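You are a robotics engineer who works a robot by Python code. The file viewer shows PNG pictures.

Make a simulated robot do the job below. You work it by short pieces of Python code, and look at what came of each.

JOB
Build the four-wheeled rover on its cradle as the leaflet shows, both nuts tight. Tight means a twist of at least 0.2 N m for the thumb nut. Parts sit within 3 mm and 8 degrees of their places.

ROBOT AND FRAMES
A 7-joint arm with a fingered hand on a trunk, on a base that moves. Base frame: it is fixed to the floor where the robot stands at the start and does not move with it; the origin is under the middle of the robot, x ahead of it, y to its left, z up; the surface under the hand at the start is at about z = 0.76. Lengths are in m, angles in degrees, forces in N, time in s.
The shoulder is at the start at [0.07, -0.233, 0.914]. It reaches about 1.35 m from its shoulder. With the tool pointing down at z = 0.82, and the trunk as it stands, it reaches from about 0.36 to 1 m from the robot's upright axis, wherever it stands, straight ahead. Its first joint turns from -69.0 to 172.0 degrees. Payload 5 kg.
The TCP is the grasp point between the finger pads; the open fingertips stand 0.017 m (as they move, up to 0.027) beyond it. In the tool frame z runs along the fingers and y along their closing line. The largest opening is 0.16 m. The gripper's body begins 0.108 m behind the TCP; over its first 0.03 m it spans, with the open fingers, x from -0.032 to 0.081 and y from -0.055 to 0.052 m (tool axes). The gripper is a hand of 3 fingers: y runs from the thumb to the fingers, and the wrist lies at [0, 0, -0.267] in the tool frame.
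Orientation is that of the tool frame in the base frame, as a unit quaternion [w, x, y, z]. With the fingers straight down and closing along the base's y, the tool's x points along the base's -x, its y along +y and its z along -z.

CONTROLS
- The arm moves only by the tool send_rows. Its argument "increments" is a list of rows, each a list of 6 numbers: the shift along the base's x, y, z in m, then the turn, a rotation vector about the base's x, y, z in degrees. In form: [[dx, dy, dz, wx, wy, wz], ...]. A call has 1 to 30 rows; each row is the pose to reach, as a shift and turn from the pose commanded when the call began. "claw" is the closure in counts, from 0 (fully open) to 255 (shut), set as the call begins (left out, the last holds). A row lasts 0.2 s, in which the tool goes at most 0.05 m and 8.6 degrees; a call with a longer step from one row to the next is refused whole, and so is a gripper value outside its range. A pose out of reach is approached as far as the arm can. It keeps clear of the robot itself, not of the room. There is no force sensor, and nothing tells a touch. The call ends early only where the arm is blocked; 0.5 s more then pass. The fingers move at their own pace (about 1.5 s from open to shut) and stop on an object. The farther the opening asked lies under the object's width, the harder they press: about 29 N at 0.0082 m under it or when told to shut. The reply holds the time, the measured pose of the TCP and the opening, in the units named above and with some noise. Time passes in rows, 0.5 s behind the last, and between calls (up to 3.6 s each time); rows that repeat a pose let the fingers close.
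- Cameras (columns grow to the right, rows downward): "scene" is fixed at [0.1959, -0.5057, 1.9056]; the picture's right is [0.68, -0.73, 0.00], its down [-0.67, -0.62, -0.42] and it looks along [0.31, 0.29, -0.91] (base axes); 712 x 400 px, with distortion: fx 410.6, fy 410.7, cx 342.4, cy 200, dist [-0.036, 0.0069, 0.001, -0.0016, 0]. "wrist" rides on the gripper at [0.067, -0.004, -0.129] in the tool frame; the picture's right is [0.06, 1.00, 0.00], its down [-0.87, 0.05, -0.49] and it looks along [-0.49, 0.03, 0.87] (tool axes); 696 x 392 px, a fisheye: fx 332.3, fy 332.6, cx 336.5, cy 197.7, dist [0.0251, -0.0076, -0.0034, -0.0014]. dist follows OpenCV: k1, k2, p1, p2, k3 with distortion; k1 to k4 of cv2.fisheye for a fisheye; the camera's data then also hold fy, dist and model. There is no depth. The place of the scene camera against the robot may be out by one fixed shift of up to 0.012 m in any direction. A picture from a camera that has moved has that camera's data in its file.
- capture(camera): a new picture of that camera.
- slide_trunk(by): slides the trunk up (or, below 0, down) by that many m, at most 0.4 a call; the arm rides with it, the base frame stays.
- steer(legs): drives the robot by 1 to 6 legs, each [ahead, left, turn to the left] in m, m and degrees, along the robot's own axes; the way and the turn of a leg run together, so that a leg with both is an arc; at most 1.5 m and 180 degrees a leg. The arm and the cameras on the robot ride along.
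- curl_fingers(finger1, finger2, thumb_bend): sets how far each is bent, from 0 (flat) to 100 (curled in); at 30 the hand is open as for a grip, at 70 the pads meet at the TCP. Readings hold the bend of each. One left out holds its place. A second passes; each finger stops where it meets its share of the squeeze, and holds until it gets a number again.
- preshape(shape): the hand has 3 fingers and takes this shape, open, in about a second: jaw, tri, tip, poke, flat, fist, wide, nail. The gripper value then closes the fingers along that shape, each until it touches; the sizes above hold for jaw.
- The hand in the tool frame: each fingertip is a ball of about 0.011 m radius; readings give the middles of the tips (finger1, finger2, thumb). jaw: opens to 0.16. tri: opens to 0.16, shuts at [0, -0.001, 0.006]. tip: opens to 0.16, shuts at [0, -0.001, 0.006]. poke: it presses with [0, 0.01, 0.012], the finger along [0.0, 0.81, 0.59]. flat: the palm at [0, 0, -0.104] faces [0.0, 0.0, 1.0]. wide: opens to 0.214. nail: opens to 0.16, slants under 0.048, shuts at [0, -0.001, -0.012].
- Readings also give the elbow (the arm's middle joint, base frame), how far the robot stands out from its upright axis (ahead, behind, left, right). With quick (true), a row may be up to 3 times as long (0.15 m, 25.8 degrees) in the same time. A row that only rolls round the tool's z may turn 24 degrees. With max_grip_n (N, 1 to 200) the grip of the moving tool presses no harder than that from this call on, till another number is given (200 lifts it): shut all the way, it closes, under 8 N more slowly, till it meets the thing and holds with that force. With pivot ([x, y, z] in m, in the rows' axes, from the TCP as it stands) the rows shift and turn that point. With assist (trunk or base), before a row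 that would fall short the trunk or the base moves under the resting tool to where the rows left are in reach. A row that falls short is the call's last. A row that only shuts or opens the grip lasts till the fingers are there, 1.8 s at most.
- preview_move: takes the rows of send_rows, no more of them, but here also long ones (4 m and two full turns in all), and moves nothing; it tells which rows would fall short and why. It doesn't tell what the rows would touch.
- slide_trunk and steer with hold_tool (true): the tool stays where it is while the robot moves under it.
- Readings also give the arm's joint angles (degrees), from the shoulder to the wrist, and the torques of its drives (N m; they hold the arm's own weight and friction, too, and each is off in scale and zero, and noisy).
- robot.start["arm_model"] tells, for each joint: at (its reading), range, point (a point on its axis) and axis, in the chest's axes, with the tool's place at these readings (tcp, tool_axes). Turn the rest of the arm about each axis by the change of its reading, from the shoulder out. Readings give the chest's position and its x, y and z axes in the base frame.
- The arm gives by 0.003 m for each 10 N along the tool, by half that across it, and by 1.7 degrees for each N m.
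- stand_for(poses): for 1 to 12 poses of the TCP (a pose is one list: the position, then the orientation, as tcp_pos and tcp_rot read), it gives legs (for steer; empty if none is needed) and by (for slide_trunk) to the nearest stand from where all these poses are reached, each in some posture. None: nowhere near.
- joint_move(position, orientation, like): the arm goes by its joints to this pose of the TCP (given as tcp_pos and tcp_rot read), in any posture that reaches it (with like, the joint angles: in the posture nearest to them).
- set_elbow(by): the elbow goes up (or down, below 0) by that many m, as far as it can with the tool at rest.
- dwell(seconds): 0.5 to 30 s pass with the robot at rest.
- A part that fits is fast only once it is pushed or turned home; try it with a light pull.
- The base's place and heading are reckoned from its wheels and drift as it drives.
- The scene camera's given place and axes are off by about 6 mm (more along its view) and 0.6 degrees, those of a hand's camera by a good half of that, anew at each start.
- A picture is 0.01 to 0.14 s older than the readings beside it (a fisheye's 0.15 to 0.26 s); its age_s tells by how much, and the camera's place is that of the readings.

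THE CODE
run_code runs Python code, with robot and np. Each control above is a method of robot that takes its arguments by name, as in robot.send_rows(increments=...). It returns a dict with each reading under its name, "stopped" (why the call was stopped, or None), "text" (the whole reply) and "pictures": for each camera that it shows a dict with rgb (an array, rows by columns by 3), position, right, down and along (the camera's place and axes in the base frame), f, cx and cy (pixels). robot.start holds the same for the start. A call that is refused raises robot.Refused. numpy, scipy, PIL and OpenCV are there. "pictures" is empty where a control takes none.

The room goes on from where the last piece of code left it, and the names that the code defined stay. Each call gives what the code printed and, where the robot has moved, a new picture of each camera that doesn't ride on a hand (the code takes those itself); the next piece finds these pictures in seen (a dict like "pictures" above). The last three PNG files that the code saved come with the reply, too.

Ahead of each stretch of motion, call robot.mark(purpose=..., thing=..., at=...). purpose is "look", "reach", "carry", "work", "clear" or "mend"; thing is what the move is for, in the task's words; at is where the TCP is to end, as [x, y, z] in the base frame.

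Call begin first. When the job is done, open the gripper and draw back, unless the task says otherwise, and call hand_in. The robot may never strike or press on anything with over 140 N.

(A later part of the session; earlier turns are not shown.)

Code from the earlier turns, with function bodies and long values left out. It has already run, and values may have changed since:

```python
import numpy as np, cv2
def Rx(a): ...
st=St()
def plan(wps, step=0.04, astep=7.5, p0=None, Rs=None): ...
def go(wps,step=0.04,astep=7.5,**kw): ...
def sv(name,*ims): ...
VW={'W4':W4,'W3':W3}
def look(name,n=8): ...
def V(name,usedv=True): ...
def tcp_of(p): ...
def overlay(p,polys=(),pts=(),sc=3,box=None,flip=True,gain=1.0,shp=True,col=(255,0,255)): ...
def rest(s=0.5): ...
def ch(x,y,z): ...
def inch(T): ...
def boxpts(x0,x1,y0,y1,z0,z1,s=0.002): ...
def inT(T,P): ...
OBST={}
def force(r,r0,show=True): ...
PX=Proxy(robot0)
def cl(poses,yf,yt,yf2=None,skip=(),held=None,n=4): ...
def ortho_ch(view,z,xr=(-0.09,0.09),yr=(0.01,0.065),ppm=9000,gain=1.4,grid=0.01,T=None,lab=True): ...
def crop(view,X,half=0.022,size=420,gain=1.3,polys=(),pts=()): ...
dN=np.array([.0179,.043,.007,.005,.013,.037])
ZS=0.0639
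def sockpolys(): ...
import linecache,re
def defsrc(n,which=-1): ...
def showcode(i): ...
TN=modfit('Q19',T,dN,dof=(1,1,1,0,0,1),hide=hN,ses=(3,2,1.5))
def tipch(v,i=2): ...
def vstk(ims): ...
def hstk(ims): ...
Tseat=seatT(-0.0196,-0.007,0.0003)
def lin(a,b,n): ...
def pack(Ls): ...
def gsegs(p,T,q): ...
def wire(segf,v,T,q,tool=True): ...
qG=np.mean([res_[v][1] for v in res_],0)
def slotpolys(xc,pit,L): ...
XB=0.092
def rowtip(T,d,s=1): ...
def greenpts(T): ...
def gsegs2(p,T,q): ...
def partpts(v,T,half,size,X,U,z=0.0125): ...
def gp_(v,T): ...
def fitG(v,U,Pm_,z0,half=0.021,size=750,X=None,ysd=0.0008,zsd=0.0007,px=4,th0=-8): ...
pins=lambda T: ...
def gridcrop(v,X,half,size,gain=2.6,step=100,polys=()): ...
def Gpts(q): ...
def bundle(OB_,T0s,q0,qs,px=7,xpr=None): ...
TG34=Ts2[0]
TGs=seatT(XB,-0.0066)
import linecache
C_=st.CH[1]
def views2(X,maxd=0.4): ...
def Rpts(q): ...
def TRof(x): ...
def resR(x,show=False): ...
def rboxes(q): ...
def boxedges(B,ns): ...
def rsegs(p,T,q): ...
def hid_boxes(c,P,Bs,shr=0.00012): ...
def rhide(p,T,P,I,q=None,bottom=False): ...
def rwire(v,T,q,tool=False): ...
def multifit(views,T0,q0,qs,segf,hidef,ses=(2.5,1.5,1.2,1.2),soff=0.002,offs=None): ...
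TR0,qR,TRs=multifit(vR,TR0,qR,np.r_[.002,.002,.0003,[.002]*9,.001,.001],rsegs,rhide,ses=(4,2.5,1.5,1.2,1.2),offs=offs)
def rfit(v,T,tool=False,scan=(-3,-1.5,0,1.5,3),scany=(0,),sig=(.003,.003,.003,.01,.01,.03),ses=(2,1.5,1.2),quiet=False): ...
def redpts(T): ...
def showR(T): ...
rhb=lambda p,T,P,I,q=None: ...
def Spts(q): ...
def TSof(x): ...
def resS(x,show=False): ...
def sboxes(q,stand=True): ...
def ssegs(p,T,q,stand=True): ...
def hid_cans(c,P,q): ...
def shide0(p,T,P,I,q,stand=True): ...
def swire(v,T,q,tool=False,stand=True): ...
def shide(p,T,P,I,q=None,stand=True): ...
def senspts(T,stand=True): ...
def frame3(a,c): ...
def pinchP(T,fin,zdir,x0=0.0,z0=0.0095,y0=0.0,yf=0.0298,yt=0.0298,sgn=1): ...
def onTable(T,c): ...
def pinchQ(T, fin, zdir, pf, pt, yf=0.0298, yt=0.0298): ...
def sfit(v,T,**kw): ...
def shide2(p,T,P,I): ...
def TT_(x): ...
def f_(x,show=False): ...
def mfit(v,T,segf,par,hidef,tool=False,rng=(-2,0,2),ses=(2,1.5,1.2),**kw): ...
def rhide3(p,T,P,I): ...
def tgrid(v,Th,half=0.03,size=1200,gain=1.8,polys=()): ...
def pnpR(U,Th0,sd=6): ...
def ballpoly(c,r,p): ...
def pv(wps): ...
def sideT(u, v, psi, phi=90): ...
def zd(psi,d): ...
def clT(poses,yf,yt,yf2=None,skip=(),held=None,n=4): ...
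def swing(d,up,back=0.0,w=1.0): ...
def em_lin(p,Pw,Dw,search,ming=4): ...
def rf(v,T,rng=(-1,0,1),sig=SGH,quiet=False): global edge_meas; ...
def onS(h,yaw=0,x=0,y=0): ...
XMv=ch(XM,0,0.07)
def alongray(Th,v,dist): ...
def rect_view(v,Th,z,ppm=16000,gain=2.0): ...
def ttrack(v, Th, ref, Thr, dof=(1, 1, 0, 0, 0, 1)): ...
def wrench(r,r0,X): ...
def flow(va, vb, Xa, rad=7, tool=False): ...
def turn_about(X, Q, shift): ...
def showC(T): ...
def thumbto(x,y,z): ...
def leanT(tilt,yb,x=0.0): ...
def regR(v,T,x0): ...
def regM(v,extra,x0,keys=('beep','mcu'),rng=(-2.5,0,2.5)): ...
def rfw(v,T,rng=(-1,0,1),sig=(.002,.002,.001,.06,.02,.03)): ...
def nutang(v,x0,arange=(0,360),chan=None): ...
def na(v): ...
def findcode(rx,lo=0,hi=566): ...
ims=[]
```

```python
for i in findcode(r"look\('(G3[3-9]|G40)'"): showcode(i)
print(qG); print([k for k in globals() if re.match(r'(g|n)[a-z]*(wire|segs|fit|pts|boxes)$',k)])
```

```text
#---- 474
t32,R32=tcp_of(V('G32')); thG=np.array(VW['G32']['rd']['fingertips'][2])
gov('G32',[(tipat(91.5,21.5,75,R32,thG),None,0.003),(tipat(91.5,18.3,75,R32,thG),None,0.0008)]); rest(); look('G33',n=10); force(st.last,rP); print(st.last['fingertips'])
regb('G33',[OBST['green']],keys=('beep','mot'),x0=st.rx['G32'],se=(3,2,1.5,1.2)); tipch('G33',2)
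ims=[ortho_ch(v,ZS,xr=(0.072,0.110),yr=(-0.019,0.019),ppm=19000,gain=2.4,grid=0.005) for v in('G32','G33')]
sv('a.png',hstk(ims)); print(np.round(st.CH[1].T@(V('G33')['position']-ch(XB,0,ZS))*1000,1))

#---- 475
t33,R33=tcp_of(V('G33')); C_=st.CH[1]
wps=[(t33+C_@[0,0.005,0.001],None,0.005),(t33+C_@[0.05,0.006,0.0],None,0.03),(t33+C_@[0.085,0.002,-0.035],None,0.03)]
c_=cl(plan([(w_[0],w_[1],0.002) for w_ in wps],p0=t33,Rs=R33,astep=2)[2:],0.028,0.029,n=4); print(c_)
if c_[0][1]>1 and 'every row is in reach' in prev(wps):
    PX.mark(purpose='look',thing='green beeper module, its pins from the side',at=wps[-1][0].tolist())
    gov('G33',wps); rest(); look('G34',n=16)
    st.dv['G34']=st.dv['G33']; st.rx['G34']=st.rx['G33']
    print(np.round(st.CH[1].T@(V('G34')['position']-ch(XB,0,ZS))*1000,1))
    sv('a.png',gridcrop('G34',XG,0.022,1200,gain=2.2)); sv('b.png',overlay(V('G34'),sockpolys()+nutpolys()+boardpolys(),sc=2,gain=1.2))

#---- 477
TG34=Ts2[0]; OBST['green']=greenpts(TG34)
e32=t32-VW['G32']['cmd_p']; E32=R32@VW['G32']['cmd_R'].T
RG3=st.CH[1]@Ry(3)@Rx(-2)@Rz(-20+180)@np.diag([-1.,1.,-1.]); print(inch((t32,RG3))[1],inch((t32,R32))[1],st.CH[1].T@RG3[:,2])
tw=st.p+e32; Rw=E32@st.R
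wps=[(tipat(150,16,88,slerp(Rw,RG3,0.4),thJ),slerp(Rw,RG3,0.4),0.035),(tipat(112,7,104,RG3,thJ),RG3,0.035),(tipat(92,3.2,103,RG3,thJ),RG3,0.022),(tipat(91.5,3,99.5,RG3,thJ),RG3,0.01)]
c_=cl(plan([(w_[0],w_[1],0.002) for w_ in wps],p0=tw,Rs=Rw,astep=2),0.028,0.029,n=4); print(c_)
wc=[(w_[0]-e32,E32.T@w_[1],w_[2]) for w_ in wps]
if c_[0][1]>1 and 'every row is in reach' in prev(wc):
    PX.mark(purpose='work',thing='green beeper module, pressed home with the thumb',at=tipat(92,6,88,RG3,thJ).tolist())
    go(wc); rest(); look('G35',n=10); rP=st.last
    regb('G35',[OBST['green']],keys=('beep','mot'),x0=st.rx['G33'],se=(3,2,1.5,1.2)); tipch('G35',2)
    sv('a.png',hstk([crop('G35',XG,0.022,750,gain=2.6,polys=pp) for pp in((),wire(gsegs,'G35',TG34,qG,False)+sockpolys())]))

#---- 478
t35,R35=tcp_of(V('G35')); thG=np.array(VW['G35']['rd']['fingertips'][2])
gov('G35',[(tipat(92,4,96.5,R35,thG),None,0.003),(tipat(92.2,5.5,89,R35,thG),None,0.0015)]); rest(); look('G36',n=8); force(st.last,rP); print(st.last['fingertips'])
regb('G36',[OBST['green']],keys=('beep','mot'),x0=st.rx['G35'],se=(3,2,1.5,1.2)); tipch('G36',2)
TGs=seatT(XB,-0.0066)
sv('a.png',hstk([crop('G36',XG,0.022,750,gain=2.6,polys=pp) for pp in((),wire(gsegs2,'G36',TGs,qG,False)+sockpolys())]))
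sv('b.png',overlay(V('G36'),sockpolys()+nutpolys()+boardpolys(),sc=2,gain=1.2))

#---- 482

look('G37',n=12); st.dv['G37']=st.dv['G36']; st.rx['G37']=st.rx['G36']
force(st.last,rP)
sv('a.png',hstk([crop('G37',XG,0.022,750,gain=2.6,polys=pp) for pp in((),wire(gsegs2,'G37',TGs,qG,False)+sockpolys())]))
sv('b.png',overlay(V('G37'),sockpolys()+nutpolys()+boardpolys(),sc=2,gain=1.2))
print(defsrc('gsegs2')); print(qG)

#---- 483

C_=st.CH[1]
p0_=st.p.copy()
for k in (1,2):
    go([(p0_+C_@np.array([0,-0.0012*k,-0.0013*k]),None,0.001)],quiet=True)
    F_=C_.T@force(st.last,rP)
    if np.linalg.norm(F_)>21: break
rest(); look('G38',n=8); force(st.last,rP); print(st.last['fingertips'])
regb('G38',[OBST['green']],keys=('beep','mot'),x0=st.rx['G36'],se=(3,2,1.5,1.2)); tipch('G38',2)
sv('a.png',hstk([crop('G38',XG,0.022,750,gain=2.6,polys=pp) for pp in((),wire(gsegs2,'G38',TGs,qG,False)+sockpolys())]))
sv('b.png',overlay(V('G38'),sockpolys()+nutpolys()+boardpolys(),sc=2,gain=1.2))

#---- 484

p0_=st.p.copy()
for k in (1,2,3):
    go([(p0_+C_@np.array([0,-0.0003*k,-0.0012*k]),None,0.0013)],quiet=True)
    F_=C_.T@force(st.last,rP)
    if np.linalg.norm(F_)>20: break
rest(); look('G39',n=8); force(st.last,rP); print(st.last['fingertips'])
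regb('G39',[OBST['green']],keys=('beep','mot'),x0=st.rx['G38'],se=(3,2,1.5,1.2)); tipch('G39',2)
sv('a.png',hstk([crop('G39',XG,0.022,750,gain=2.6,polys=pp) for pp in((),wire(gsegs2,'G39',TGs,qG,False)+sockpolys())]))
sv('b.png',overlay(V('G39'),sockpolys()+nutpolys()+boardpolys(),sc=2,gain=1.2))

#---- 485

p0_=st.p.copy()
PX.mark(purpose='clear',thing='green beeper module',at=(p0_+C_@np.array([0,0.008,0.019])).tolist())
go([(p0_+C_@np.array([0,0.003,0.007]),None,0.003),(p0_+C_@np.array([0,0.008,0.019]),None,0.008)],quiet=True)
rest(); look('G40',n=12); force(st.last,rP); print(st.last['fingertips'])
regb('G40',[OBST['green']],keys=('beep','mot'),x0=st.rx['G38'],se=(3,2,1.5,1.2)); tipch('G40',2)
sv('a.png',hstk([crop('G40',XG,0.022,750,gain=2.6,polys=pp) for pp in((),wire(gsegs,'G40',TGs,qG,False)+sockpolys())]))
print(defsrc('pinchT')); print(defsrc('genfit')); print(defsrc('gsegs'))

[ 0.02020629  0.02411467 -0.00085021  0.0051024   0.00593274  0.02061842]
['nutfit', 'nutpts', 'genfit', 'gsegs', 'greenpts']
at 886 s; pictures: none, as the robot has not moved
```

```python
for grp in (('Q20','Q21','Q22','Q23','Q24'),('G35','G36','G38','G39')):
    for v in grp:
        print(v,end=''); tipch(v,2); force(VW[v]['rd'],VW[grp[0]]['rd'])
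    print(np.round(C_.T@tcp_of(V(grp[-1]))[1],2), VW[grp[-1]]['rd']['fingertips'],VW[grp[-1]]['rd']['bend'],VW[grp[-1]]['rd']['shape'])
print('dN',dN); print('TN',inch(TN)); print('Tseat',inch(Tseat)); print('TG34',inch(TG34)); print('TGs',inch(TGs),XB)
for n in ('mod_segs','mfit','genfit','gsegs','gsegs2','wire','seatT','greenpts','inch'): print(defsrc(n))
```

```text
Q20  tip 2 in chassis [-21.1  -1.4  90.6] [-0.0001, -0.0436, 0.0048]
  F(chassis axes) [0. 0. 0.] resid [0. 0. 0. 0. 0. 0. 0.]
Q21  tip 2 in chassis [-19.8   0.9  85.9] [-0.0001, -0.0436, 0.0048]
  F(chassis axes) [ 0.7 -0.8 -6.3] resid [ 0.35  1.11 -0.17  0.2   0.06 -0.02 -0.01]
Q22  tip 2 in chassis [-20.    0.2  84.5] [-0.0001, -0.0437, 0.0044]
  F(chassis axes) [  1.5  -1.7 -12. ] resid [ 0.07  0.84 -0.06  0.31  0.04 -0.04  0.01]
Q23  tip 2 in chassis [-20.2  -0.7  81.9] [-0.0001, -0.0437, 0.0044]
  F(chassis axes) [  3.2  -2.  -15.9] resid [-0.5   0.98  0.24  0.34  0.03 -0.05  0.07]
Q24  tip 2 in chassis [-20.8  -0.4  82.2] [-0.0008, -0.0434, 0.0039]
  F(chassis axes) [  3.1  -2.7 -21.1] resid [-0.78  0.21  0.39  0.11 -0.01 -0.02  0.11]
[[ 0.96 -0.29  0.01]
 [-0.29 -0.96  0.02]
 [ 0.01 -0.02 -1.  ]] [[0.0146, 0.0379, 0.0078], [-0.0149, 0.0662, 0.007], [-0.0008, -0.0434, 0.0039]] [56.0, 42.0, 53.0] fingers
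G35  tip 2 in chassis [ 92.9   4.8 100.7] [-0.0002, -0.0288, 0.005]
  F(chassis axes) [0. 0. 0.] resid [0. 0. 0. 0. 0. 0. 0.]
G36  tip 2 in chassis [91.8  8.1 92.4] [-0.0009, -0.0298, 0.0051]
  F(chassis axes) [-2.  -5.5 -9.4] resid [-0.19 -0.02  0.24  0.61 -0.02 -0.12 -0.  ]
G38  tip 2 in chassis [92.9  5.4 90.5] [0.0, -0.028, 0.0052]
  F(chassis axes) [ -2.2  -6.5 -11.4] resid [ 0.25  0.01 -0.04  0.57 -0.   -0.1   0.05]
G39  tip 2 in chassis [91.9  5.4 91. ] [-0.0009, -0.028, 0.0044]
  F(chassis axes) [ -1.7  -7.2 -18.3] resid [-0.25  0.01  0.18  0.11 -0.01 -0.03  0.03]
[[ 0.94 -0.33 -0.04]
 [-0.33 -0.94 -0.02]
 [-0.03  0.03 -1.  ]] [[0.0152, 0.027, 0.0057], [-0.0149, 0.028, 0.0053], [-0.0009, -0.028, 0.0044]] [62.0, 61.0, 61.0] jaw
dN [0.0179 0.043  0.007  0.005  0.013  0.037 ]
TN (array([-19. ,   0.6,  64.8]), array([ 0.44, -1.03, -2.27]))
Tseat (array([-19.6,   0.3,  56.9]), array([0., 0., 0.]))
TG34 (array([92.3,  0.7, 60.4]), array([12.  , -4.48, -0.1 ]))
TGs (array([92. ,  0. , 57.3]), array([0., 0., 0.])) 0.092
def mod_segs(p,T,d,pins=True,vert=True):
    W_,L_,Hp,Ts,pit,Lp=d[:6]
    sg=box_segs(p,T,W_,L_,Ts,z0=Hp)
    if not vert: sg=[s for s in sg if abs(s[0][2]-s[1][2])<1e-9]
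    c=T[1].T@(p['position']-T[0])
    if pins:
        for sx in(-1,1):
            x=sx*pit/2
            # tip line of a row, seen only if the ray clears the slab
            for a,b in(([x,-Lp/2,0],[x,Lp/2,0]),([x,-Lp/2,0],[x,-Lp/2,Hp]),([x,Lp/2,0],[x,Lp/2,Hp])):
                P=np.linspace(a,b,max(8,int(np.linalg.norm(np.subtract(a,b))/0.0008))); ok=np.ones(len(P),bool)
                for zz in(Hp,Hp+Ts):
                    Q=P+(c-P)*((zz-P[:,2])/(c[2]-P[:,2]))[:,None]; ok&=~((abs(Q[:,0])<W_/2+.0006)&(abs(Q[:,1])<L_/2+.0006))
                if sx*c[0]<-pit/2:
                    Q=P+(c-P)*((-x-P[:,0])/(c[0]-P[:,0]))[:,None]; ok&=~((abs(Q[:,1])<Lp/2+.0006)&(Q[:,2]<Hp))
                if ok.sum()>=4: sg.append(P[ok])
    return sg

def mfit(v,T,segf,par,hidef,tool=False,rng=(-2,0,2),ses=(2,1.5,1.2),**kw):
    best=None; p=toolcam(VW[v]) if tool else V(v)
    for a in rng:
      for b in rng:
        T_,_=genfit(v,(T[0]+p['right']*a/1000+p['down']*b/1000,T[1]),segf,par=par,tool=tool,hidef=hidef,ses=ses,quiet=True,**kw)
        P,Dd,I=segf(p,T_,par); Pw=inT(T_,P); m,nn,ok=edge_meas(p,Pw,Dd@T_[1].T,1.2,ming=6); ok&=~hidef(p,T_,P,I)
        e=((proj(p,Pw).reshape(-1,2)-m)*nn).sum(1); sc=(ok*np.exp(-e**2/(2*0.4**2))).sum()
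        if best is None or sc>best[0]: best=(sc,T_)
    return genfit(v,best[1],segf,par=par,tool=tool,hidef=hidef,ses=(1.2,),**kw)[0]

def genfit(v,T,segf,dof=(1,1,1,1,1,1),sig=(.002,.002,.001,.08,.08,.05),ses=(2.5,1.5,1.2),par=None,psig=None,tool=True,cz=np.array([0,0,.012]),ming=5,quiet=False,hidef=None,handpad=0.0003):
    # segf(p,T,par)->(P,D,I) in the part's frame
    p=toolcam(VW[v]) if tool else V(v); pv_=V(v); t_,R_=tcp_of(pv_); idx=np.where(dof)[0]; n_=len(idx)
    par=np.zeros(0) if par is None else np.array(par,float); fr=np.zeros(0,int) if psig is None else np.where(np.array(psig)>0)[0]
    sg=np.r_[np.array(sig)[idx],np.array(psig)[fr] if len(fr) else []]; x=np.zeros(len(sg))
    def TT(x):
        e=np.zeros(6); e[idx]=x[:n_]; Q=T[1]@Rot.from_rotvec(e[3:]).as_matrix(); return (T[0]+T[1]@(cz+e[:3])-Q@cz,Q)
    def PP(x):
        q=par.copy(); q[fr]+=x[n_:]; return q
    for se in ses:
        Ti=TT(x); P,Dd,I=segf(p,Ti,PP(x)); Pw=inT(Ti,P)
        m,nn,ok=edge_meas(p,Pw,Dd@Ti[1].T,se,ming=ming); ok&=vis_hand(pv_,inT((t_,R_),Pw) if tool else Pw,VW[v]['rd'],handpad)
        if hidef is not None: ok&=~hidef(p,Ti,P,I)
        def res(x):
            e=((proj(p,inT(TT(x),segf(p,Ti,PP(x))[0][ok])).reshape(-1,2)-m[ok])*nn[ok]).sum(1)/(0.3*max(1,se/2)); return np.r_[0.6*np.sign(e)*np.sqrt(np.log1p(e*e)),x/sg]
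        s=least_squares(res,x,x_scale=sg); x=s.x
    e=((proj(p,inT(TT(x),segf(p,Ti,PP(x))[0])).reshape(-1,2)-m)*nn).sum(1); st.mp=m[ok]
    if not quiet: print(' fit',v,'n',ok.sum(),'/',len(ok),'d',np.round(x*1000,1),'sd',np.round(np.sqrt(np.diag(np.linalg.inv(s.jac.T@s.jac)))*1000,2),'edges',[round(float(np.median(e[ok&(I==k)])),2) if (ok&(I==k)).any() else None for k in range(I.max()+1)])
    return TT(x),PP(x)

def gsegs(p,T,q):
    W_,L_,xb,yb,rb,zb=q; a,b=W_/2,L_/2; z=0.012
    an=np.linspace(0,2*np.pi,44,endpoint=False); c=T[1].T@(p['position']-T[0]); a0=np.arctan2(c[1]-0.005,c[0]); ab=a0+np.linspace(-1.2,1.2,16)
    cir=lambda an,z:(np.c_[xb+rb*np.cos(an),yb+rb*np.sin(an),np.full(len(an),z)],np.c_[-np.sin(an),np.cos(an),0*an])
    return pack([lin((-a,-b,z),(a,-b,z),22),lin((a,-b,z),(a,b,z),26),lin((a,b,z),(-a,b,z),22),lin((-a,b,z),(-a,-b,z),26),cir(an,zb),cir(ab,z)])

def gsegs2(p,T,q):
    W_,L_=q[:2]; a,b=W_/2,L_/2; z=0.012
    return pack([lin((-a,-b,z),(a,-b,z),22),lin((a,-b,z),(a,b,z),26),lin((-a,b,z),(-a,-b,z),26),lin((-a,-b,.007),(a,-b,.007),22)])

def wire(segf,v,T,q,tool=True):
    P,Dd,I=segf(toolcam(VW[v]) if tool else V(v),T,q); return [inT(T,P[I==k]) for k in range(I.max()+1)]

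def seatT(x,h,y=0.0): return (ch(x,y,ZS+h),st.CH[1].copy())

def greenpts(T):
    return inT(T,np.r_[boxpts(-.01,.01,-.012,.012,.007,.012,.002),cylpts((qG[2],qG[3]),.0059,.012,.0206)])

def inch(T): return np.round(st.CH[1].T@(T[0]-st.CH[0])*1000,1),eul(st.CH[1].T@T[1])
at 886 s; pictures: none, as the robot has not moved
```

```python
def tiltT(xc,tilt,yb,half,z0=0.007):
    R_=C_@Rx(-tilt); return (ch(xc,yb/1000,ZS)-R_@[0,half,z0],R_)
def nsegs(p,T,q):
    a,b=q[0]/2,q[1]/2; z=0.012
    return pack([lin((-a,-b,z),(a,-b,z),18),lin((a,-b,z),(a,b,z),40),lin((-a,b,z),(-a,-b,z),40),lin((a,b,z),(0.005,b,z),5),lin((-0.005,b,z),(-a,b,z),5)])
nohide=lambda p,T,P,I: np.zeros(len(P),bool)
TNc=mfit('R43',tiltT(-0.0198,15,22.5,0.0215),nsegs,dN[:2],nohide,sig=(.001,.002,.001,.08,.02,.02)); print(inch(TNc))
TGc=mfit('R43',tiltT(XB,26,12.5,0.012),gsegs,qG,nohide,sig=(.001,.002,.001,.1,.05,.03)); print(inch(TGc))
sv('a.png',hstk([crop('R43',ch(0.091,0,0.07),0.022,750,gain=2.0,polys=wire(gsegs,'R43',TGc,qG,False)+sockpolys()),crop('R43',ch(-0.02,0,0.068),0.032,750,gain=1.0,polys=wire(nsegs,'R43',TNc,dN[:2],False)+sockpolys())]))
def showP(T,pts): print({k:np.round(C_.T@(inT(T,np.array(v,float)[None]/1000)[0]-st.CH[0])*1000,1).tolist() for k,v in pts.items()})
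showP(TNc,dict(lowedge=(0,21.5,7),hiedge=(0,-21.5,7),pinP=(0,18.5,0),pinM=(0,-18.5,0),top=(0,0,12),topM=(0,-21.5,12)))
showP(TGc,dict(lowedge=(0,12,7),hiedge=(0,-12,7),pinP=(0,9,0),pinM=(0,-9,0),top=(0,0,12),topM=(0,-12,12),buz=(-.85,5.1,20.6)))
```

```text
fit R43 n 67 / 108 d [-0.  -0.  -0.  -4.1 -4.3 -0.7] sd [ 0.18  0.48  0.93 13.81 16.34  3.91] edges [0.01, -0.01, None, -0.25, 0.64]
(array([-19.3,   0.6,  63.4]), array([-18.36,  -0.1 ,   0.38]))
 fit R43 n 118 / 156 d [-0.2 -0.1  0.2 -2.   1.5 -1.2] sd [ 0.47  0.3   0.51 13.46  8.65 12.47] edges [-0.03, -0.02, 0.15, -0.09, 0.05, 0.62]
(array([91.1, -1.5, 62.9]), array([-17.46,  -0.43,  -0.29]))
{'lowedge': [-19.5, 23.2, 63.3], 'hiedge': [-19.2, -17.6, 76.9], 'pinP': [-19.5, 18.1, 57.6], 'pinM': [-19.2, -17.0, 69.3], 'top': [-19.4, 4.4, 74.8], 'topM': [-19.3, -16.0, 81.6]}
{'lowedge': [91.2, 12.0, 65.9], 'hiedge': [91.0, -10.9, 73.1], 'pinP': [91.2, 7.1, 60.2], 'pinM': [91.0, -10.1, 65.6], 'top': [91.0, 2.1, 74.3], 'topM': [91.0, -9.4, 77.9], 'buz': [90.2, 9.5, 81.0]}
at 886 s; pictures: a.png
```

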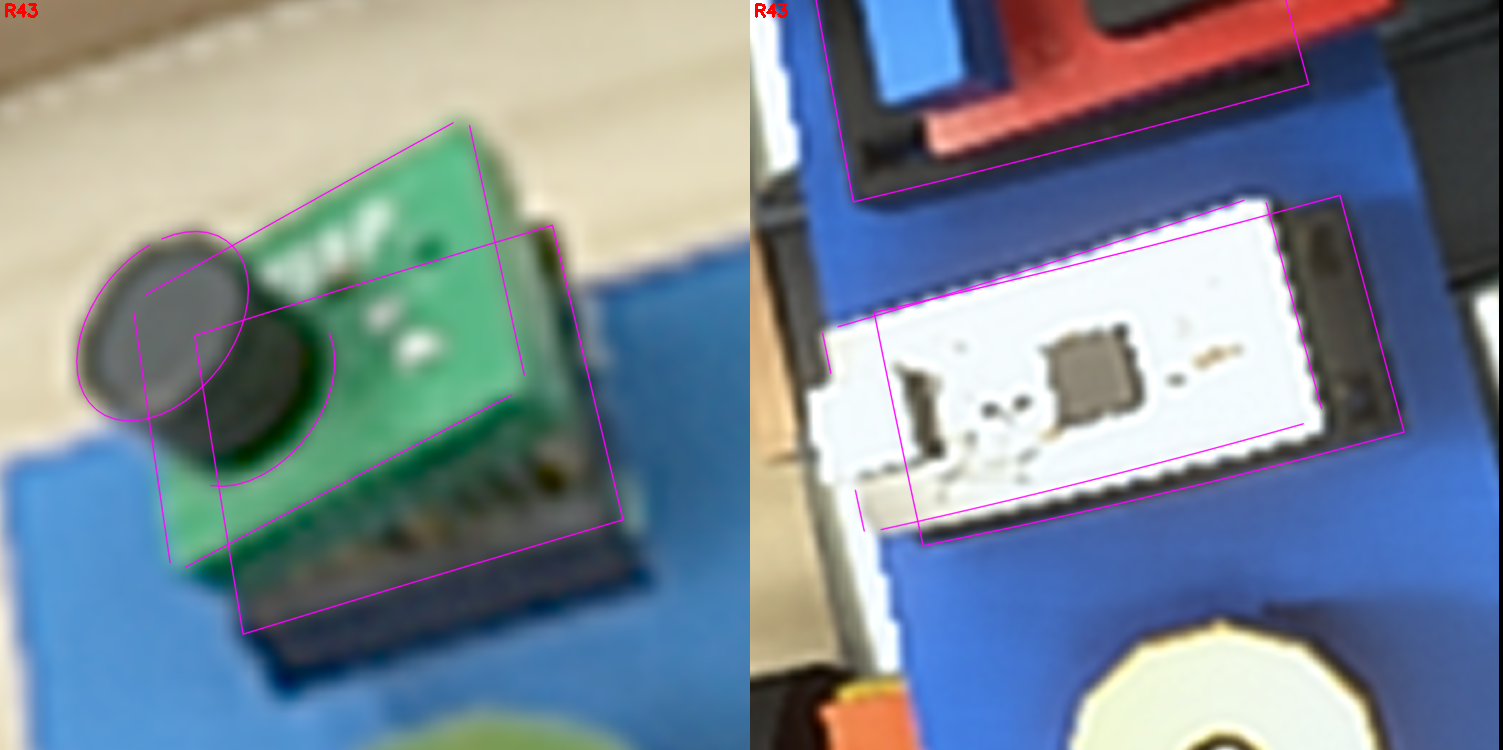

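```python
import time as _tm
def sdbox(px,pz,x0,x1,z0,z1):
    cx,cz,hx,hz=(x0+x1)/2,(z0+z1)/2,(x1-x0)/2,(z1-z0)/2
    ax,az=px-cx,pz-cz; qx,qz=abs(ax)-hx,abs(az)-hz; ox,oz=np.maximum(qx,0),np.maximum(qz,0); do=np.hypot(ox,oz); out=do>0
    d=np.where(out,do,np.maximum(qx,qz)); nx=np.where(out,ox/(do+1e-12),(qx>qz)*1.0)*np.sign(ax); nz=np.where(out,oz/(do+1e-12),(qx<=qz)*1.0)*np.sign(az)
    return d,nx,nz
MODS={'nano':dict(L=21.5,Lp=18.5,Lk=21.4,tops=[(-7.5,-0.5,12,13),(13,22.5,12,16)]),'red':dict(L=21,Lp=18,Lk=20.8,tops=[(-15.75,1.85,12,18),(12,20,12,21)]),'green':dict(L=12,Lp=9,Lk=12,tops=[(-0.8,11,12,20.6)])}
def sim2(mod,path,cle,mus,mut,th0,ye0,rb=12.0,Fstop=22,nst=7000,ky=4.0,kz=2.8,trace=False):
    M=MODS[mod]; n=len(cle); L_,Lp,Lk=M['L'],M['Lp'],M['Lk']; Ls=Lp+cle
    th=-np.radians(th0)*np.ones(n); c,s=np.cos(th),np.sin(th); y=ye0-(L_*c-7*s); z=0.02-(L_*s+7*c)
    cy,cz=path(0.0); by,bz=cy.copy(),cz.copy(); kc=60.; mob=0.004; R2=(L_*0.8+4)**2; ft={}; u=np.zeros(n); lat=np.zeros(n,bool); Fl=np.zeros(n); Fyl=np.zeros(n); vy=vz=w=vby=vbz=np.zeros(n); tr=[]
    for it in range(nst):
        c,s=np.cos(th),np.sin(th); Fy=np.zeros(n); Fz=np.interp(-z,[0,1,3,4,5.5,7],[0,4,6,11,14,14])-0.05; Mx=-0.05*(1.5*c-10*s); cy,cz=path(u); By=ky*(cy-by); Bz=kz*(cz-bz); Fm=np.hypot(By,Bz); Fyy=By.copy()
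        def con(key,px,pz,d,nx,nz,mu,ball=False):
            nonlocal Fy,Fz,Mx,By,Bz
            N=kc*np.maximum(-d,0); rx,rz=px-y,pz-z; uy,uz=vy-w*rz,vz+w*rx
            if ball: uy=uy-vby; uz=uz-vbz
            f=np.clip(ft.get(key,0)-kc*0.6*(-uy*nz+uz*nx),-mu*N,mu*N); ft[key]=f
            fy,fz=N*nx-f*nz,N*nz+f*nx; Fy=Fy+fy; Fz=Fz+fz; Mx=Mx+rx*fz-rz*fy
            if ball: By=By-fy; Bz=Bz-fz
        for sg in(-1,1):
            px,pz=y+sg*Lp*c,z+sg*Lp*s; d,nx,nz=sdbox(sg*px,pz,Ls,Lk+0*Ls,-20,0); con(('a',sg),px,pz,d,sg*nx,nz,mus)
            px,pz=y+sg*L_*c-7*s,z+sg*L_*s+7*c; d,nx,nz=sdbox(px,pz,-Lk,Lk,-20,0); con(('b',sg),px,pz,d,nx,nz,mus)
            for key,qy,bx in(('c',sg*Ls,(-Lp,Lp,0,9)),('d',sg*Lk+0*Ls,(-L_,L_,7,12))):
                ly,lz=(qy-y)*c-z*s,-(qy-y)*s-z*c; d,nx,nz=sdbox(ly,lz,*bx); con((key,sg),qy,0*qy,d,-(nx*c-nz*s),-(nx*s+nz*c),mus)
        ly,lz=(by-y)*c+(bz-z)*s,-(by-y)*s+(bz-z)*c
        for k,bx in enumerate([(-L_,L_,7,12)]+M['tops']):
            d,nx,nz=sdbox(ly,lz,*bx); wx,wz=nx*c-nz*s,nx*s+nz*c; con(('t',k),by-wx*d,bz-wz*d,d-rb,-wx,-wz,mut,True)
        a=~lat; vy=(0.8*vy+mob*Fy)*a; vz=(0.8*vz+mob*Fz)*a; w=(0.8*w+mob*Mx/R2)*a; vby=0.8*vby+mob*By; vbz=0.8*vbz+mob*Bz
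        y=y+vy; z=z+vz; th=th+w; by=by+vby; bz=bz+vbz
        u=np.minimum(u+(Fm<Fstop)*a/(nst*0.85),1); Fl=np.where(a,np.maximum(Fl,Fm),Fl); Fyl=np.where(a&(abs(Fyy)>abs(Fyl)),Fyy,Fyl); lat|=(z<-6.2)&(abs(th)<np.radians(4))
        if trace and it%(nst//20)==0: tr.append([u[0],cy[0],cz[0],by[0],bz[0],y[0],z[0],np.degrees(th[0]),Fyy[0],kz*(cz[0]-bz[0])])
    return dict(ok=lat,F=Fl,Fy=Fyl,y=y,z=z,th=np.degrees(th),tr=np.array(tr))
rng_=np.random.default_rng(0)
def study(mod,y0s,dys,z0,z1,th0,nrep=12,err=1.0):
    G=[(a,b) for a in y0s for b in dys]; n=len(G)*nrep; Y0=np.repeat([g[0] for g in G],nrep)+np.tile(np.linspace(-err,err,nrep),len(G)); DY=np.repeat([g[1] for g in G],nrep)
    T_=lambda a,b:np.tile(rng_.uniform(a,b,nrep),len(G)); cle,mus,mut=T_(0.4,0.9),T_(0.2,0.8),T_(0.6,1.2); M=MODS[mod]
    ye=M['Lp']+cle+(M['L']-M['Lp'])/np.cos(np.radians(th0))-T_(0.05,0.8)
    path=lambda u:(Y0+DY*np.clip((u*(z0-z1)-2)/(z0-z1-4),0,1),z0+(z1-z0)*u+0*Y0)
    r=sim2(mod,path,cle,mus,mut,th0,ye); ok=r['ok'].reshape(len(y0s),len(dys),nrep); F=r['F'].reshape(ok.shape); Fy=r['Fy'].reshape(ok.shape)
    print(mod,'dy',dys)
    for i,a in enumerate(y0s): print('%5.1f'%a,'  '.join('%2d/%d F%2.0f Fy%+3.0f'%(ok[i,j].sum(),nrep,F[i,j].mean(),Fy[i,j].mean()) for j in range(len(dys))))
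    return r
t0=_tm.time(); r_=study('nano',[-5,-3,-1,1,3],[0,-1.5,-3,-4.5,-6],27,9,17.5); print(_tm.time()-t0)
r_=study('red',[-5,-3,-1,1,3],[0,-2,-4,-6,-8],33.5,14.5,17.5)
```

```text
nano dy [0, -1.5, -3, -4.5, -6]
 -5.0  5/12 F21 Fy+11   5/12 F20 Fy +7   2/12 F22 Fy +5   0/12 F22 Fy +4   0/12 F22 Fy -1
 -3.0  8/12 F21 Fy+11   8/12 F19 Fy +7   5/12 F21 Fy +5   6/12 F22 Fy +3   0/12 F22 Fy -4
 -1.0  9/12 F20 Fy+10  10/12 F19 Fy +7  10/12 F19 Fy +4  12/12 F19 Fy +1   6/12 F22 Fy -7
  1.0 11/12 F20 Fy+10  12/12 F17 Fy +6  11/12 F17 Fy +3  12/12 F17 Fy -0  11/12 F20 Fy -7
  3.0 12/12 F20 Fy +9  12/12 F16 Fy +4  12/12 F15 Fy +1   8/12 F17 Fy -2   4/12 F21 Fy -6
14.1751389503479
red dy [0, -2, -4, -6, -8]
 -5.0  1/12 F22 Fy+14   3/12 F22 Fy+11   4/12 F20 Fy +7   0/12 F22 Fy +5   0/12 F22 Fy +2
 -3.0  2/12 F22 Fy+13   6/12 F21 Fy+11   6/12 F20 Fy +6   0/12 F22 Fy +4   0/12 F22 Fy +1
 -1.0  1/12 F22 Fy+13   7/12 F21 Fy+10   9/12 F20 Fy +6   4/12 F22 Fy +2   0/12 F22 Fy -1
  1.0  0/12 F22 Fy+12  12/12 F20 Fy +9  12/12 F18 Fy +5   9/12 F20 Fy +2   1/12 F22 Fy -4
  3.0  0/12 F22 Fy+10  12/12 F19 Fy +8  11/12 F16 Fy +3   7/12 F19 Fy -1   1/12 F22 Fy -7
at 886 s; pictures: none, as the robot has not moved
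```

```python
r_=study('red',[1,2,3,4,5,6],[-2,-3,-4,-5,-6],33.5,14.5,17.5)
r_=study('green',[4,6,8,10,12,14],[-3,-5,-7,-9,-11],34,16,21)
r_=study('green',[-12,-9,-6,-3,0,2],[2,0,-2,-4,-6],34,14,21)
```

```text
red dy [-2, -3, -4, -5, -6]
  1.0 12/12 F20 Fy +9  10/12 F19 Fy +7  11/12 F18 Fy +5  12/12 F19 Fy +4   9/12 F20 Fy +2
  2.0 12/12 F20 Fy +8  12/12 F18 Fy +6  12/12 F17 Fy +4  12/12 F17 Fy +3  12/12 F18 Fy +2
  3.0 12/12 F20 Fy +8  12/12 F17 Fy +6  12/12 F16 Fy +3  12/12 F15 Fy +2  12/12 F17 Fy +2
  4.0 12/12 F20 Fy +8  12/12 F18 Fy +5  12/12 F16 Fy +3  12/12 F15 Fy +1  11/12 F16 Fy +1
  5.0 12/12 F21 Fy +7  12/12 F18 Fy +5  12/12 F16 Fy +2  12/12 F15 Fy +1  11/12 F15 Fy -1
  6.0 11/12 F21 Fy +7  12/12 F19 Fy +5  12/12 F17 Fy +2  12/12 F15 Fy +0   9/12 F17 Fy -2
green dy [-3, -5, -7, -9, -11]
  4.0  0/12 F22 Fy +3   0/12 F22 Fy -2   0/12 F22 Fy -6   0/12 F22 Fy -8   0/12 F22 Fy -9
  6.0  0/12 F22 Fy +3   0/12 F22 Fy -2   0/12 F22 Fy -6   0/12 F22 Fy -9   0/12 F22 Fy-11
  8.0  0/12 F22 Fy +3   0/12 F22 Fy -3   0/12 F22 Fy -6   0/12 F22 Fy -9   0/12 F22 Fy-11
 10.0  0/12 F22 Fy +3   0/12 F22 Fy -3   0/12 F22 Fy -6   0/12 F22 Fy -9   0/12 F22 Fy-11
 12.0  0/12 F22 Fy +2   0/12 F22 Fy -3   0/12 F22 Fy -6   0/12 F22 Fy -9   0/12 F22 Fy-11
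 14.0  0/12 F22 Fy +0   0/12 F22 Fy -2   0/12 F22 Fy -6   0/12 F22 Fy -9   0/12 F22 Fy-10
green dy [2, 0, -2, -4, -6]
-12.0  0/12 F20 Fy+16   0/12 F19 Fy+15   0/12 F16 Fy+12   0/12 F13 Fy +9   0/12 F10 Fy +7
 -9.0  0/12 F20 Fy+11   0/12 F18 Fy+10   0/12 F16 Fy+10   0/12 F13 Fy +9   0/12 F10 Fy +7
 -6.0  0/12 F22 Fy +9   0/12 F21 Fy +6   0/12 F18 Fy +4   0/12 F15 Fy +4   0/12 F14 Fy +4
 -3.0  0/12 F22 Fy +6   0/12 F22 Fy +4   0/12 F22 Fy +2   0/12 F20 Fy +1   0/12 F18 Fy -2
  0.0  0/12 F22 Fy +4   0/12 F22 Fy +3   0/12 F22 Fy +4   0/12 F22 Fy +3   0/12 F22 Fy -0
  2.0  0/12 F22 Fy +4   0/12 F22 Fy +3   0/12 F22 Fy +4   0/12 F22 Fy +3   0/12 F22 Fy -1
at 886 s; pictures: none, as the robot has not moved
```

```python
ims=[]
for v in('R43','R38'):
  for tl in(22,28,34):
    T_=mfit(v,tiltT(0.091,tl,12.3,0.012),gsegs,qG,nohide,sig=(.001,.001,.0005,.01,.03,.02),rng=(-1,0,1)); print(v,tl,inch(T_))
    ims.append(crop(v,ch(0.091,0,0.07),0.019,490,gain=2.0,polys=wire(gsegs,v,T_,qG,False)+sockpolys()))
sv('a.png',vstk([hstk(ims[:3]),hstk(ims[3:])]))
sv('b.png',hstk([crop(v,ch(0.091,0,0.07),0.019,740,gain=2.4) for v in('R38','R43')]))
```

```text
fit R43 n 113 / 156 d [-0.3 -0.2  0.3  4.3 -1.9 -9.5] sd [ 0.35  0.27  0.37  7.67  7.17 10.78] edges [-0.3, -0.02, -0.06, -0.16, 0.01, 0.46]
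R43 22 (array([91.1, -2.2, 63.1]), array([-20.72,  -1.38,  -3.41]))
 fit R43 n 53 / 156 d [ 0.  -0.1 -0.   3.9 -5.  -5. ] sd [ 0.44  0.35  0.38  9.55 14.83 18.49] edges [None, 0.57, -0.25, -0.13, -0.06, 0.16]
R43 28 (array([92.1, -3.5, 63.9]), array([-27.59,  -0.5 ,  -0.47]))
 fit R43 n 46 / 156 d [ 0.  -0.  -0.  -3.9  1.8 -6.5] sd [ 0.45  0.4   0.37  6.98 14.14 15.63] edges [0.05, -0.11, 0.08, -0.04, -0.23, 0.18]
R43 34 (array([90.1, -2.4, 64.2]), array([-34.58,   0.2 ,  -1.08]))
 fit R38 n 111 / 156 d [-0.2 -0.1  0.2  4.4 -1.7 -9.5] sd [ 0.38  0.25  0.39  7.84  6.99 10.55] edges [-0.51, 0.02, 0.08, -0.2, 0.07, 0.42]
R38 22 (array([91.5, -2.2, 62.7]), array([-20.78,  -1.45,  -3.36]))
 fit R38 n 55 / 156 d [-0.1 -0.1 -0.   6.3  0.8 -7.8] sd [ 0.45  0.31  0.39  9.17 14.21 18.45] edges [None, 0.3, -0.21, -0.1, -0.12, 0.05]
R38 28 (array([91.6, -3.4, 63.9]), array([-27.28,   0.34,  -1.29]))
 fit R38 n 47 / 156 d [  0.1  -0.    0.1   3.4 -11.3  -0.4] sd [ 0.46  0.34  0.38  7.96 12.27 15.42] edges [-0.05, -0.15, -0.22, 0.02, 0.06, -0.49]
R38 34 (array([91.6, -3. , 65.2]), array([-33.62,   0.14,  -0.18]))
at 886 s; pictures: a.png, b.png
```

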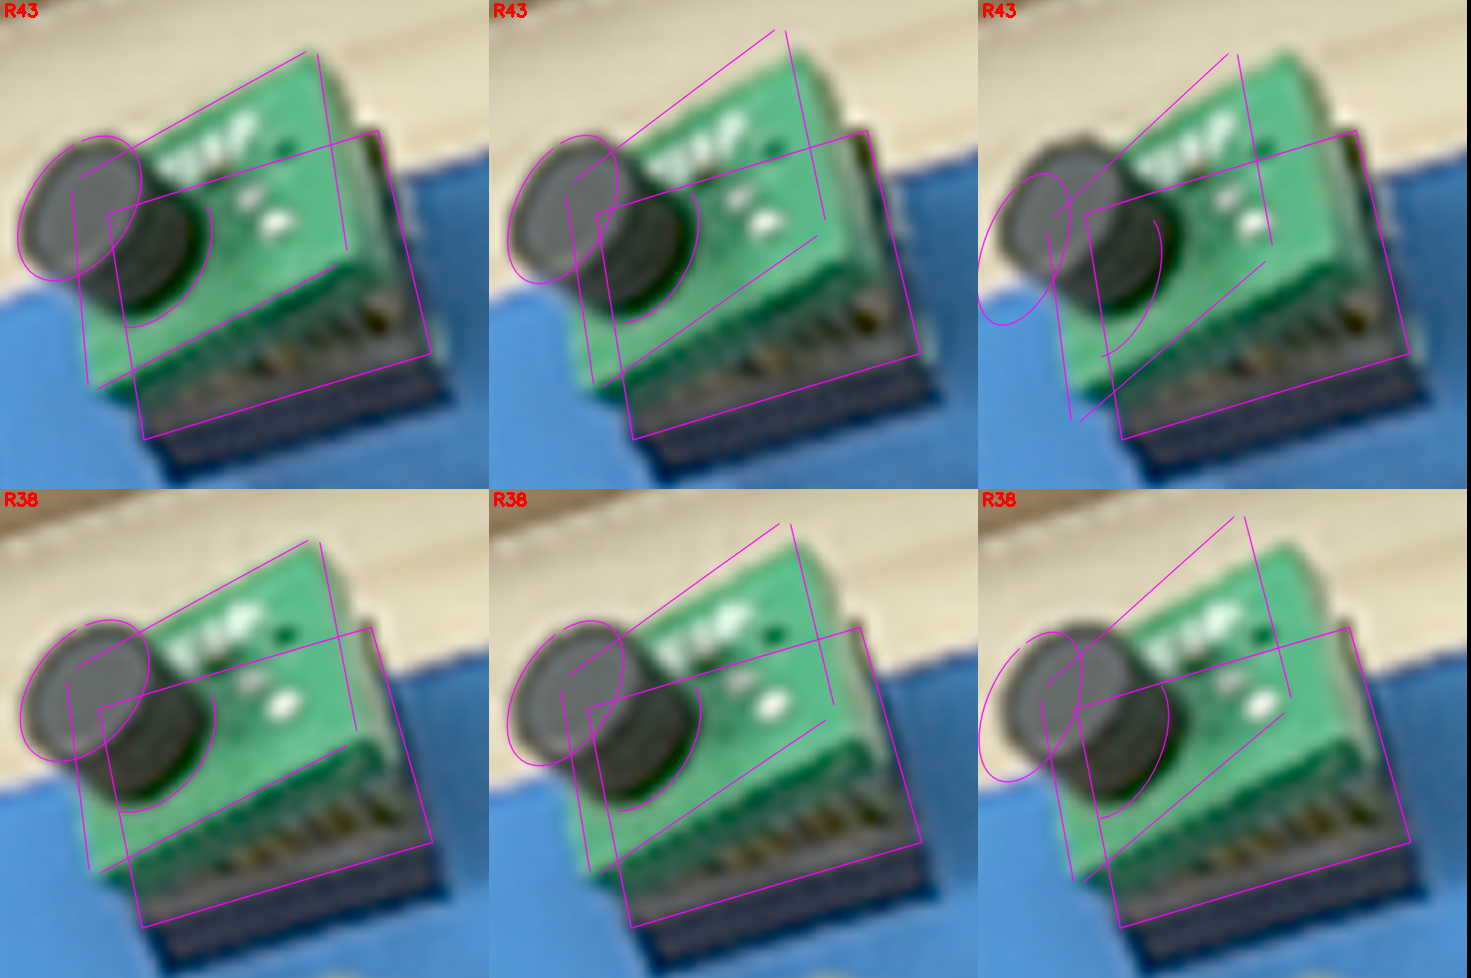

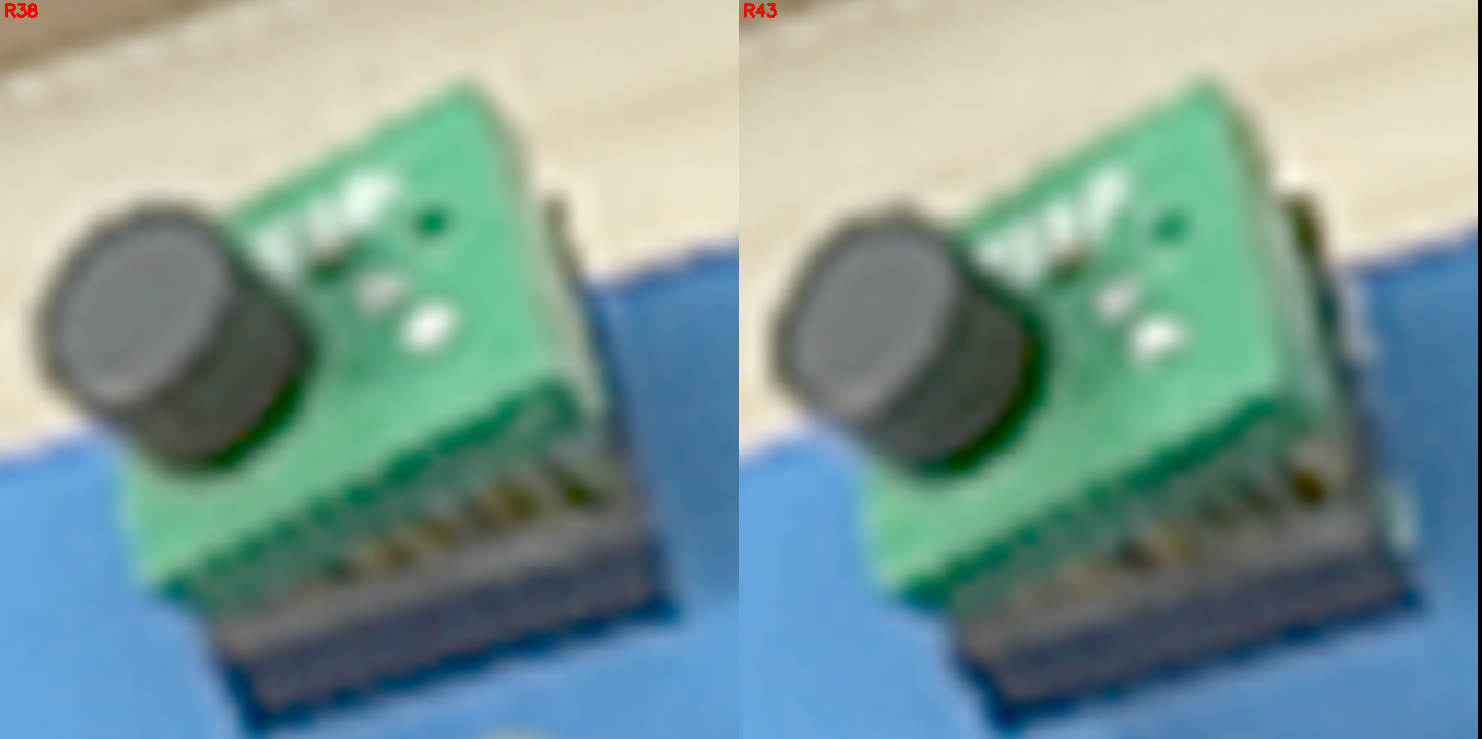

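```python
th39=tipch('R43',2).copy(); pc39=st.p.copy(); rR0=st.last
OBST['nano']=inT(TNc,np.r_[boxpts(-.009,.009,-.0215,.0215,.007,.012,.002),boxpts(-.004,.004,.013,.0225,.012,.016,.002)]); OBST['green']=greenpts(TGc)
wps=[(thumbto(16.2,-31.3,77.8),None,0.0015)]
t43,R43=tcp_of(V('R43')); tips_=st.last['fingertips']
print(cl(plan([(w_[0]+t43-pc39,None,0.002) for w_ in wps],p0=t43,Rs=R43),tips_[0][1],0.0285,yf2=tips_[1][1],n=4,skip=('red',)))
PX.mark(purpose='mend',thing='red motor driver module, slid back along its slots',at=wps[-1][0].tolist())
go(wps,quiet=True); rest(); force(st.last,rR0); look('R44',n=12)
regM('R44',[redpts(leanT(14,20)),redpts(onS(0)),OBST['nano'],OBST['green']],st.rx['R43']); tipch('R44',2)
Tw=rfw('R44',leanT(13,20),rng=(-2,0,2)); showC(Tw)
sv('a.png',hstk([crop('R44',XMv,0.035,750,gain=2.0,polys=pp) for pp in((),sockpolys()+rwire('R44',Tw,qR))]))
```

```text
tip 2 in chassis [ 16.1 -41.8  79.1] [0.0001, -0.0285, 0.0056]
[('sock', 6.1, 'thtip'), ('pcb', 11.4, 'thtip'), ('nano', 18.6, 'thtip'), ('nutF', 26.4, 'thtip')]
  F(chassis axes) [-0.2  2.3  0.2] resid [ 0.73  0.03 -0.41  0.11  0.02 -0.01 -0.03]
 regb R44 n 239 / 273 med 0.16 dv [-2.5  0.1 -1.6] [ 0.04 -0.54  0.04  1.39]
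  tip 2 in chassis [ 16.2 -28.5  78.4] [0.0002, -0.0258, 0.0055]
  in tool [ 5.8 -2.9 25.9] yaw -16.9 up [ 9.1 19.8]
 part in chassis (array([15.9, -1.7, 62.6]), array([-10.44,   0.52,  -0.27]))
{'p1': [27.4, 15.7, 58.9], 'p3': [4.5, 15.8, 59.1], 'p2': [27.3, -19.3, 65.4], 'p4': [4.4, -19.2, 65.6], 'bpp': [30.0, 20.1, 65.4], 'bmp': [2.0, 20.3, 65.7], 'bpm': [29.9, -21.2, 73.0], 'bmm': [1.9, -21.0, 73.3], 'tpp': [27.1, 21.7, 79.5], 'com': [16.0, 1.8, 72.8]}
at 888 s; pictures: scene, a.png
```

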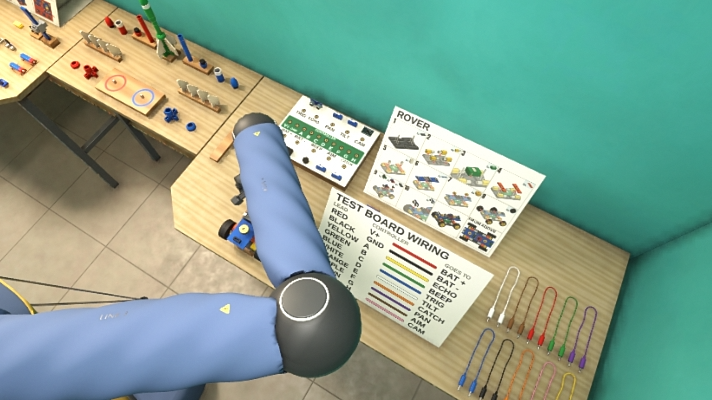

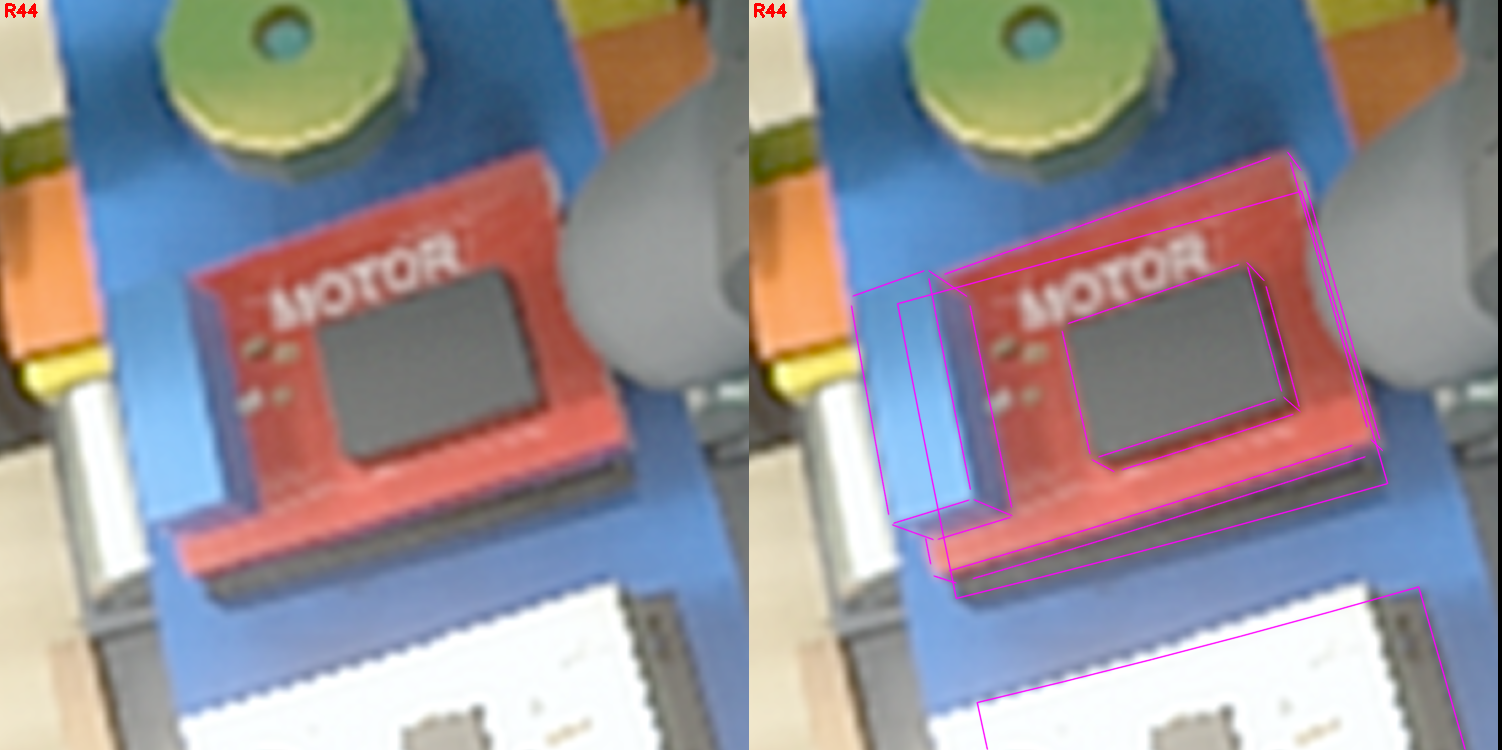

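```python
print(st.last['fingertips'],st.last['bend'],st.log[-1]['fingertips'],st.log[-1]['bend']); force(st.log[-1],rR0)
def ballpoly(v,i,r=0.011):
    t,Rv_=tcp_of(V(v)); X=t+Rv_@np.array(VW[v]['rd']['fingertips'][i]); d=X-V(v)['position']; d/=np.linalg.norm(d); a=np.cross(d,[1,0,0]); a/=np.linalg.norm(a); b=np.cross(d,a); an=np.linspace(0,2*np.pi,50)
    return [X+r*(np.cos(an)[:,None]*a+np.sin(an)[:,None]*b)]
sv('a.png',hstk([overlay(V(v),ballpoly(v,2),sc=6,box=(215,100,340,225),gain=2.0) for v in('R43','R44')]))
```

```text
[[0.0154, 0.0617, 0.0062], [-0.0156, 0.0712, 0.0055], [0.0002, -0.0258, 0.0055]] [44.0, 40.0, 63.0] [[0.0154, 0.0617, 0.0062], [-0.0156, 0.0712, 0.0055], [0.0001, -0.0285, 0.0056]] [44.0, 40.0, 62.0]
  F(chassis axes) [-0.2  0.8  0.4] resid [ 0.87 -0.63 -0.42  0.14 -0.01 -0.03 -0.05]
at 888 s; pictures: a.png
```

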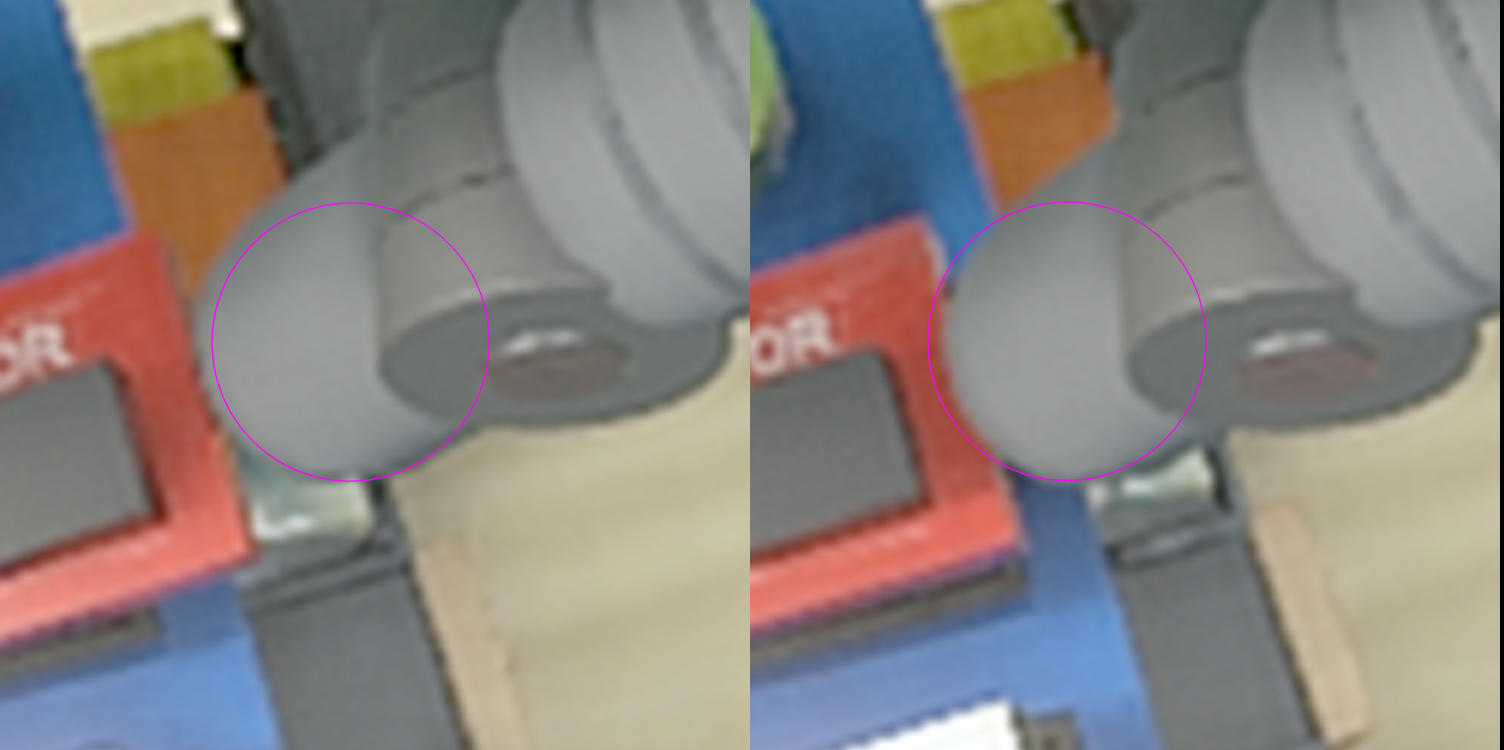

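```python
look('R45',n=24); st.dv['R45']=st.dv['R44']; st.rx['R45']=st.rx['R44']
ims=[ortho_ch(v,ZS,(-0.004,0.014),(-0.026,0.026),ppm=20000,gain=2.6,grid=0.005) for v in('R43','R45','R32','R29')]
sv('a.png',hstk(ims)); print([np.round(inch((V(v)['position'],np.eye(3)))[0],1) for v in('R43','R45','R32','R29')])
```

```text
[array([-34.3, -25.6, 228.3]), array([-35.1, -14.7, 227.1]), array([-37.1, -12.6, 219.2]), array([-27.6,  -1.8, 229.6])]
at 888 s; pictures: a.png
```

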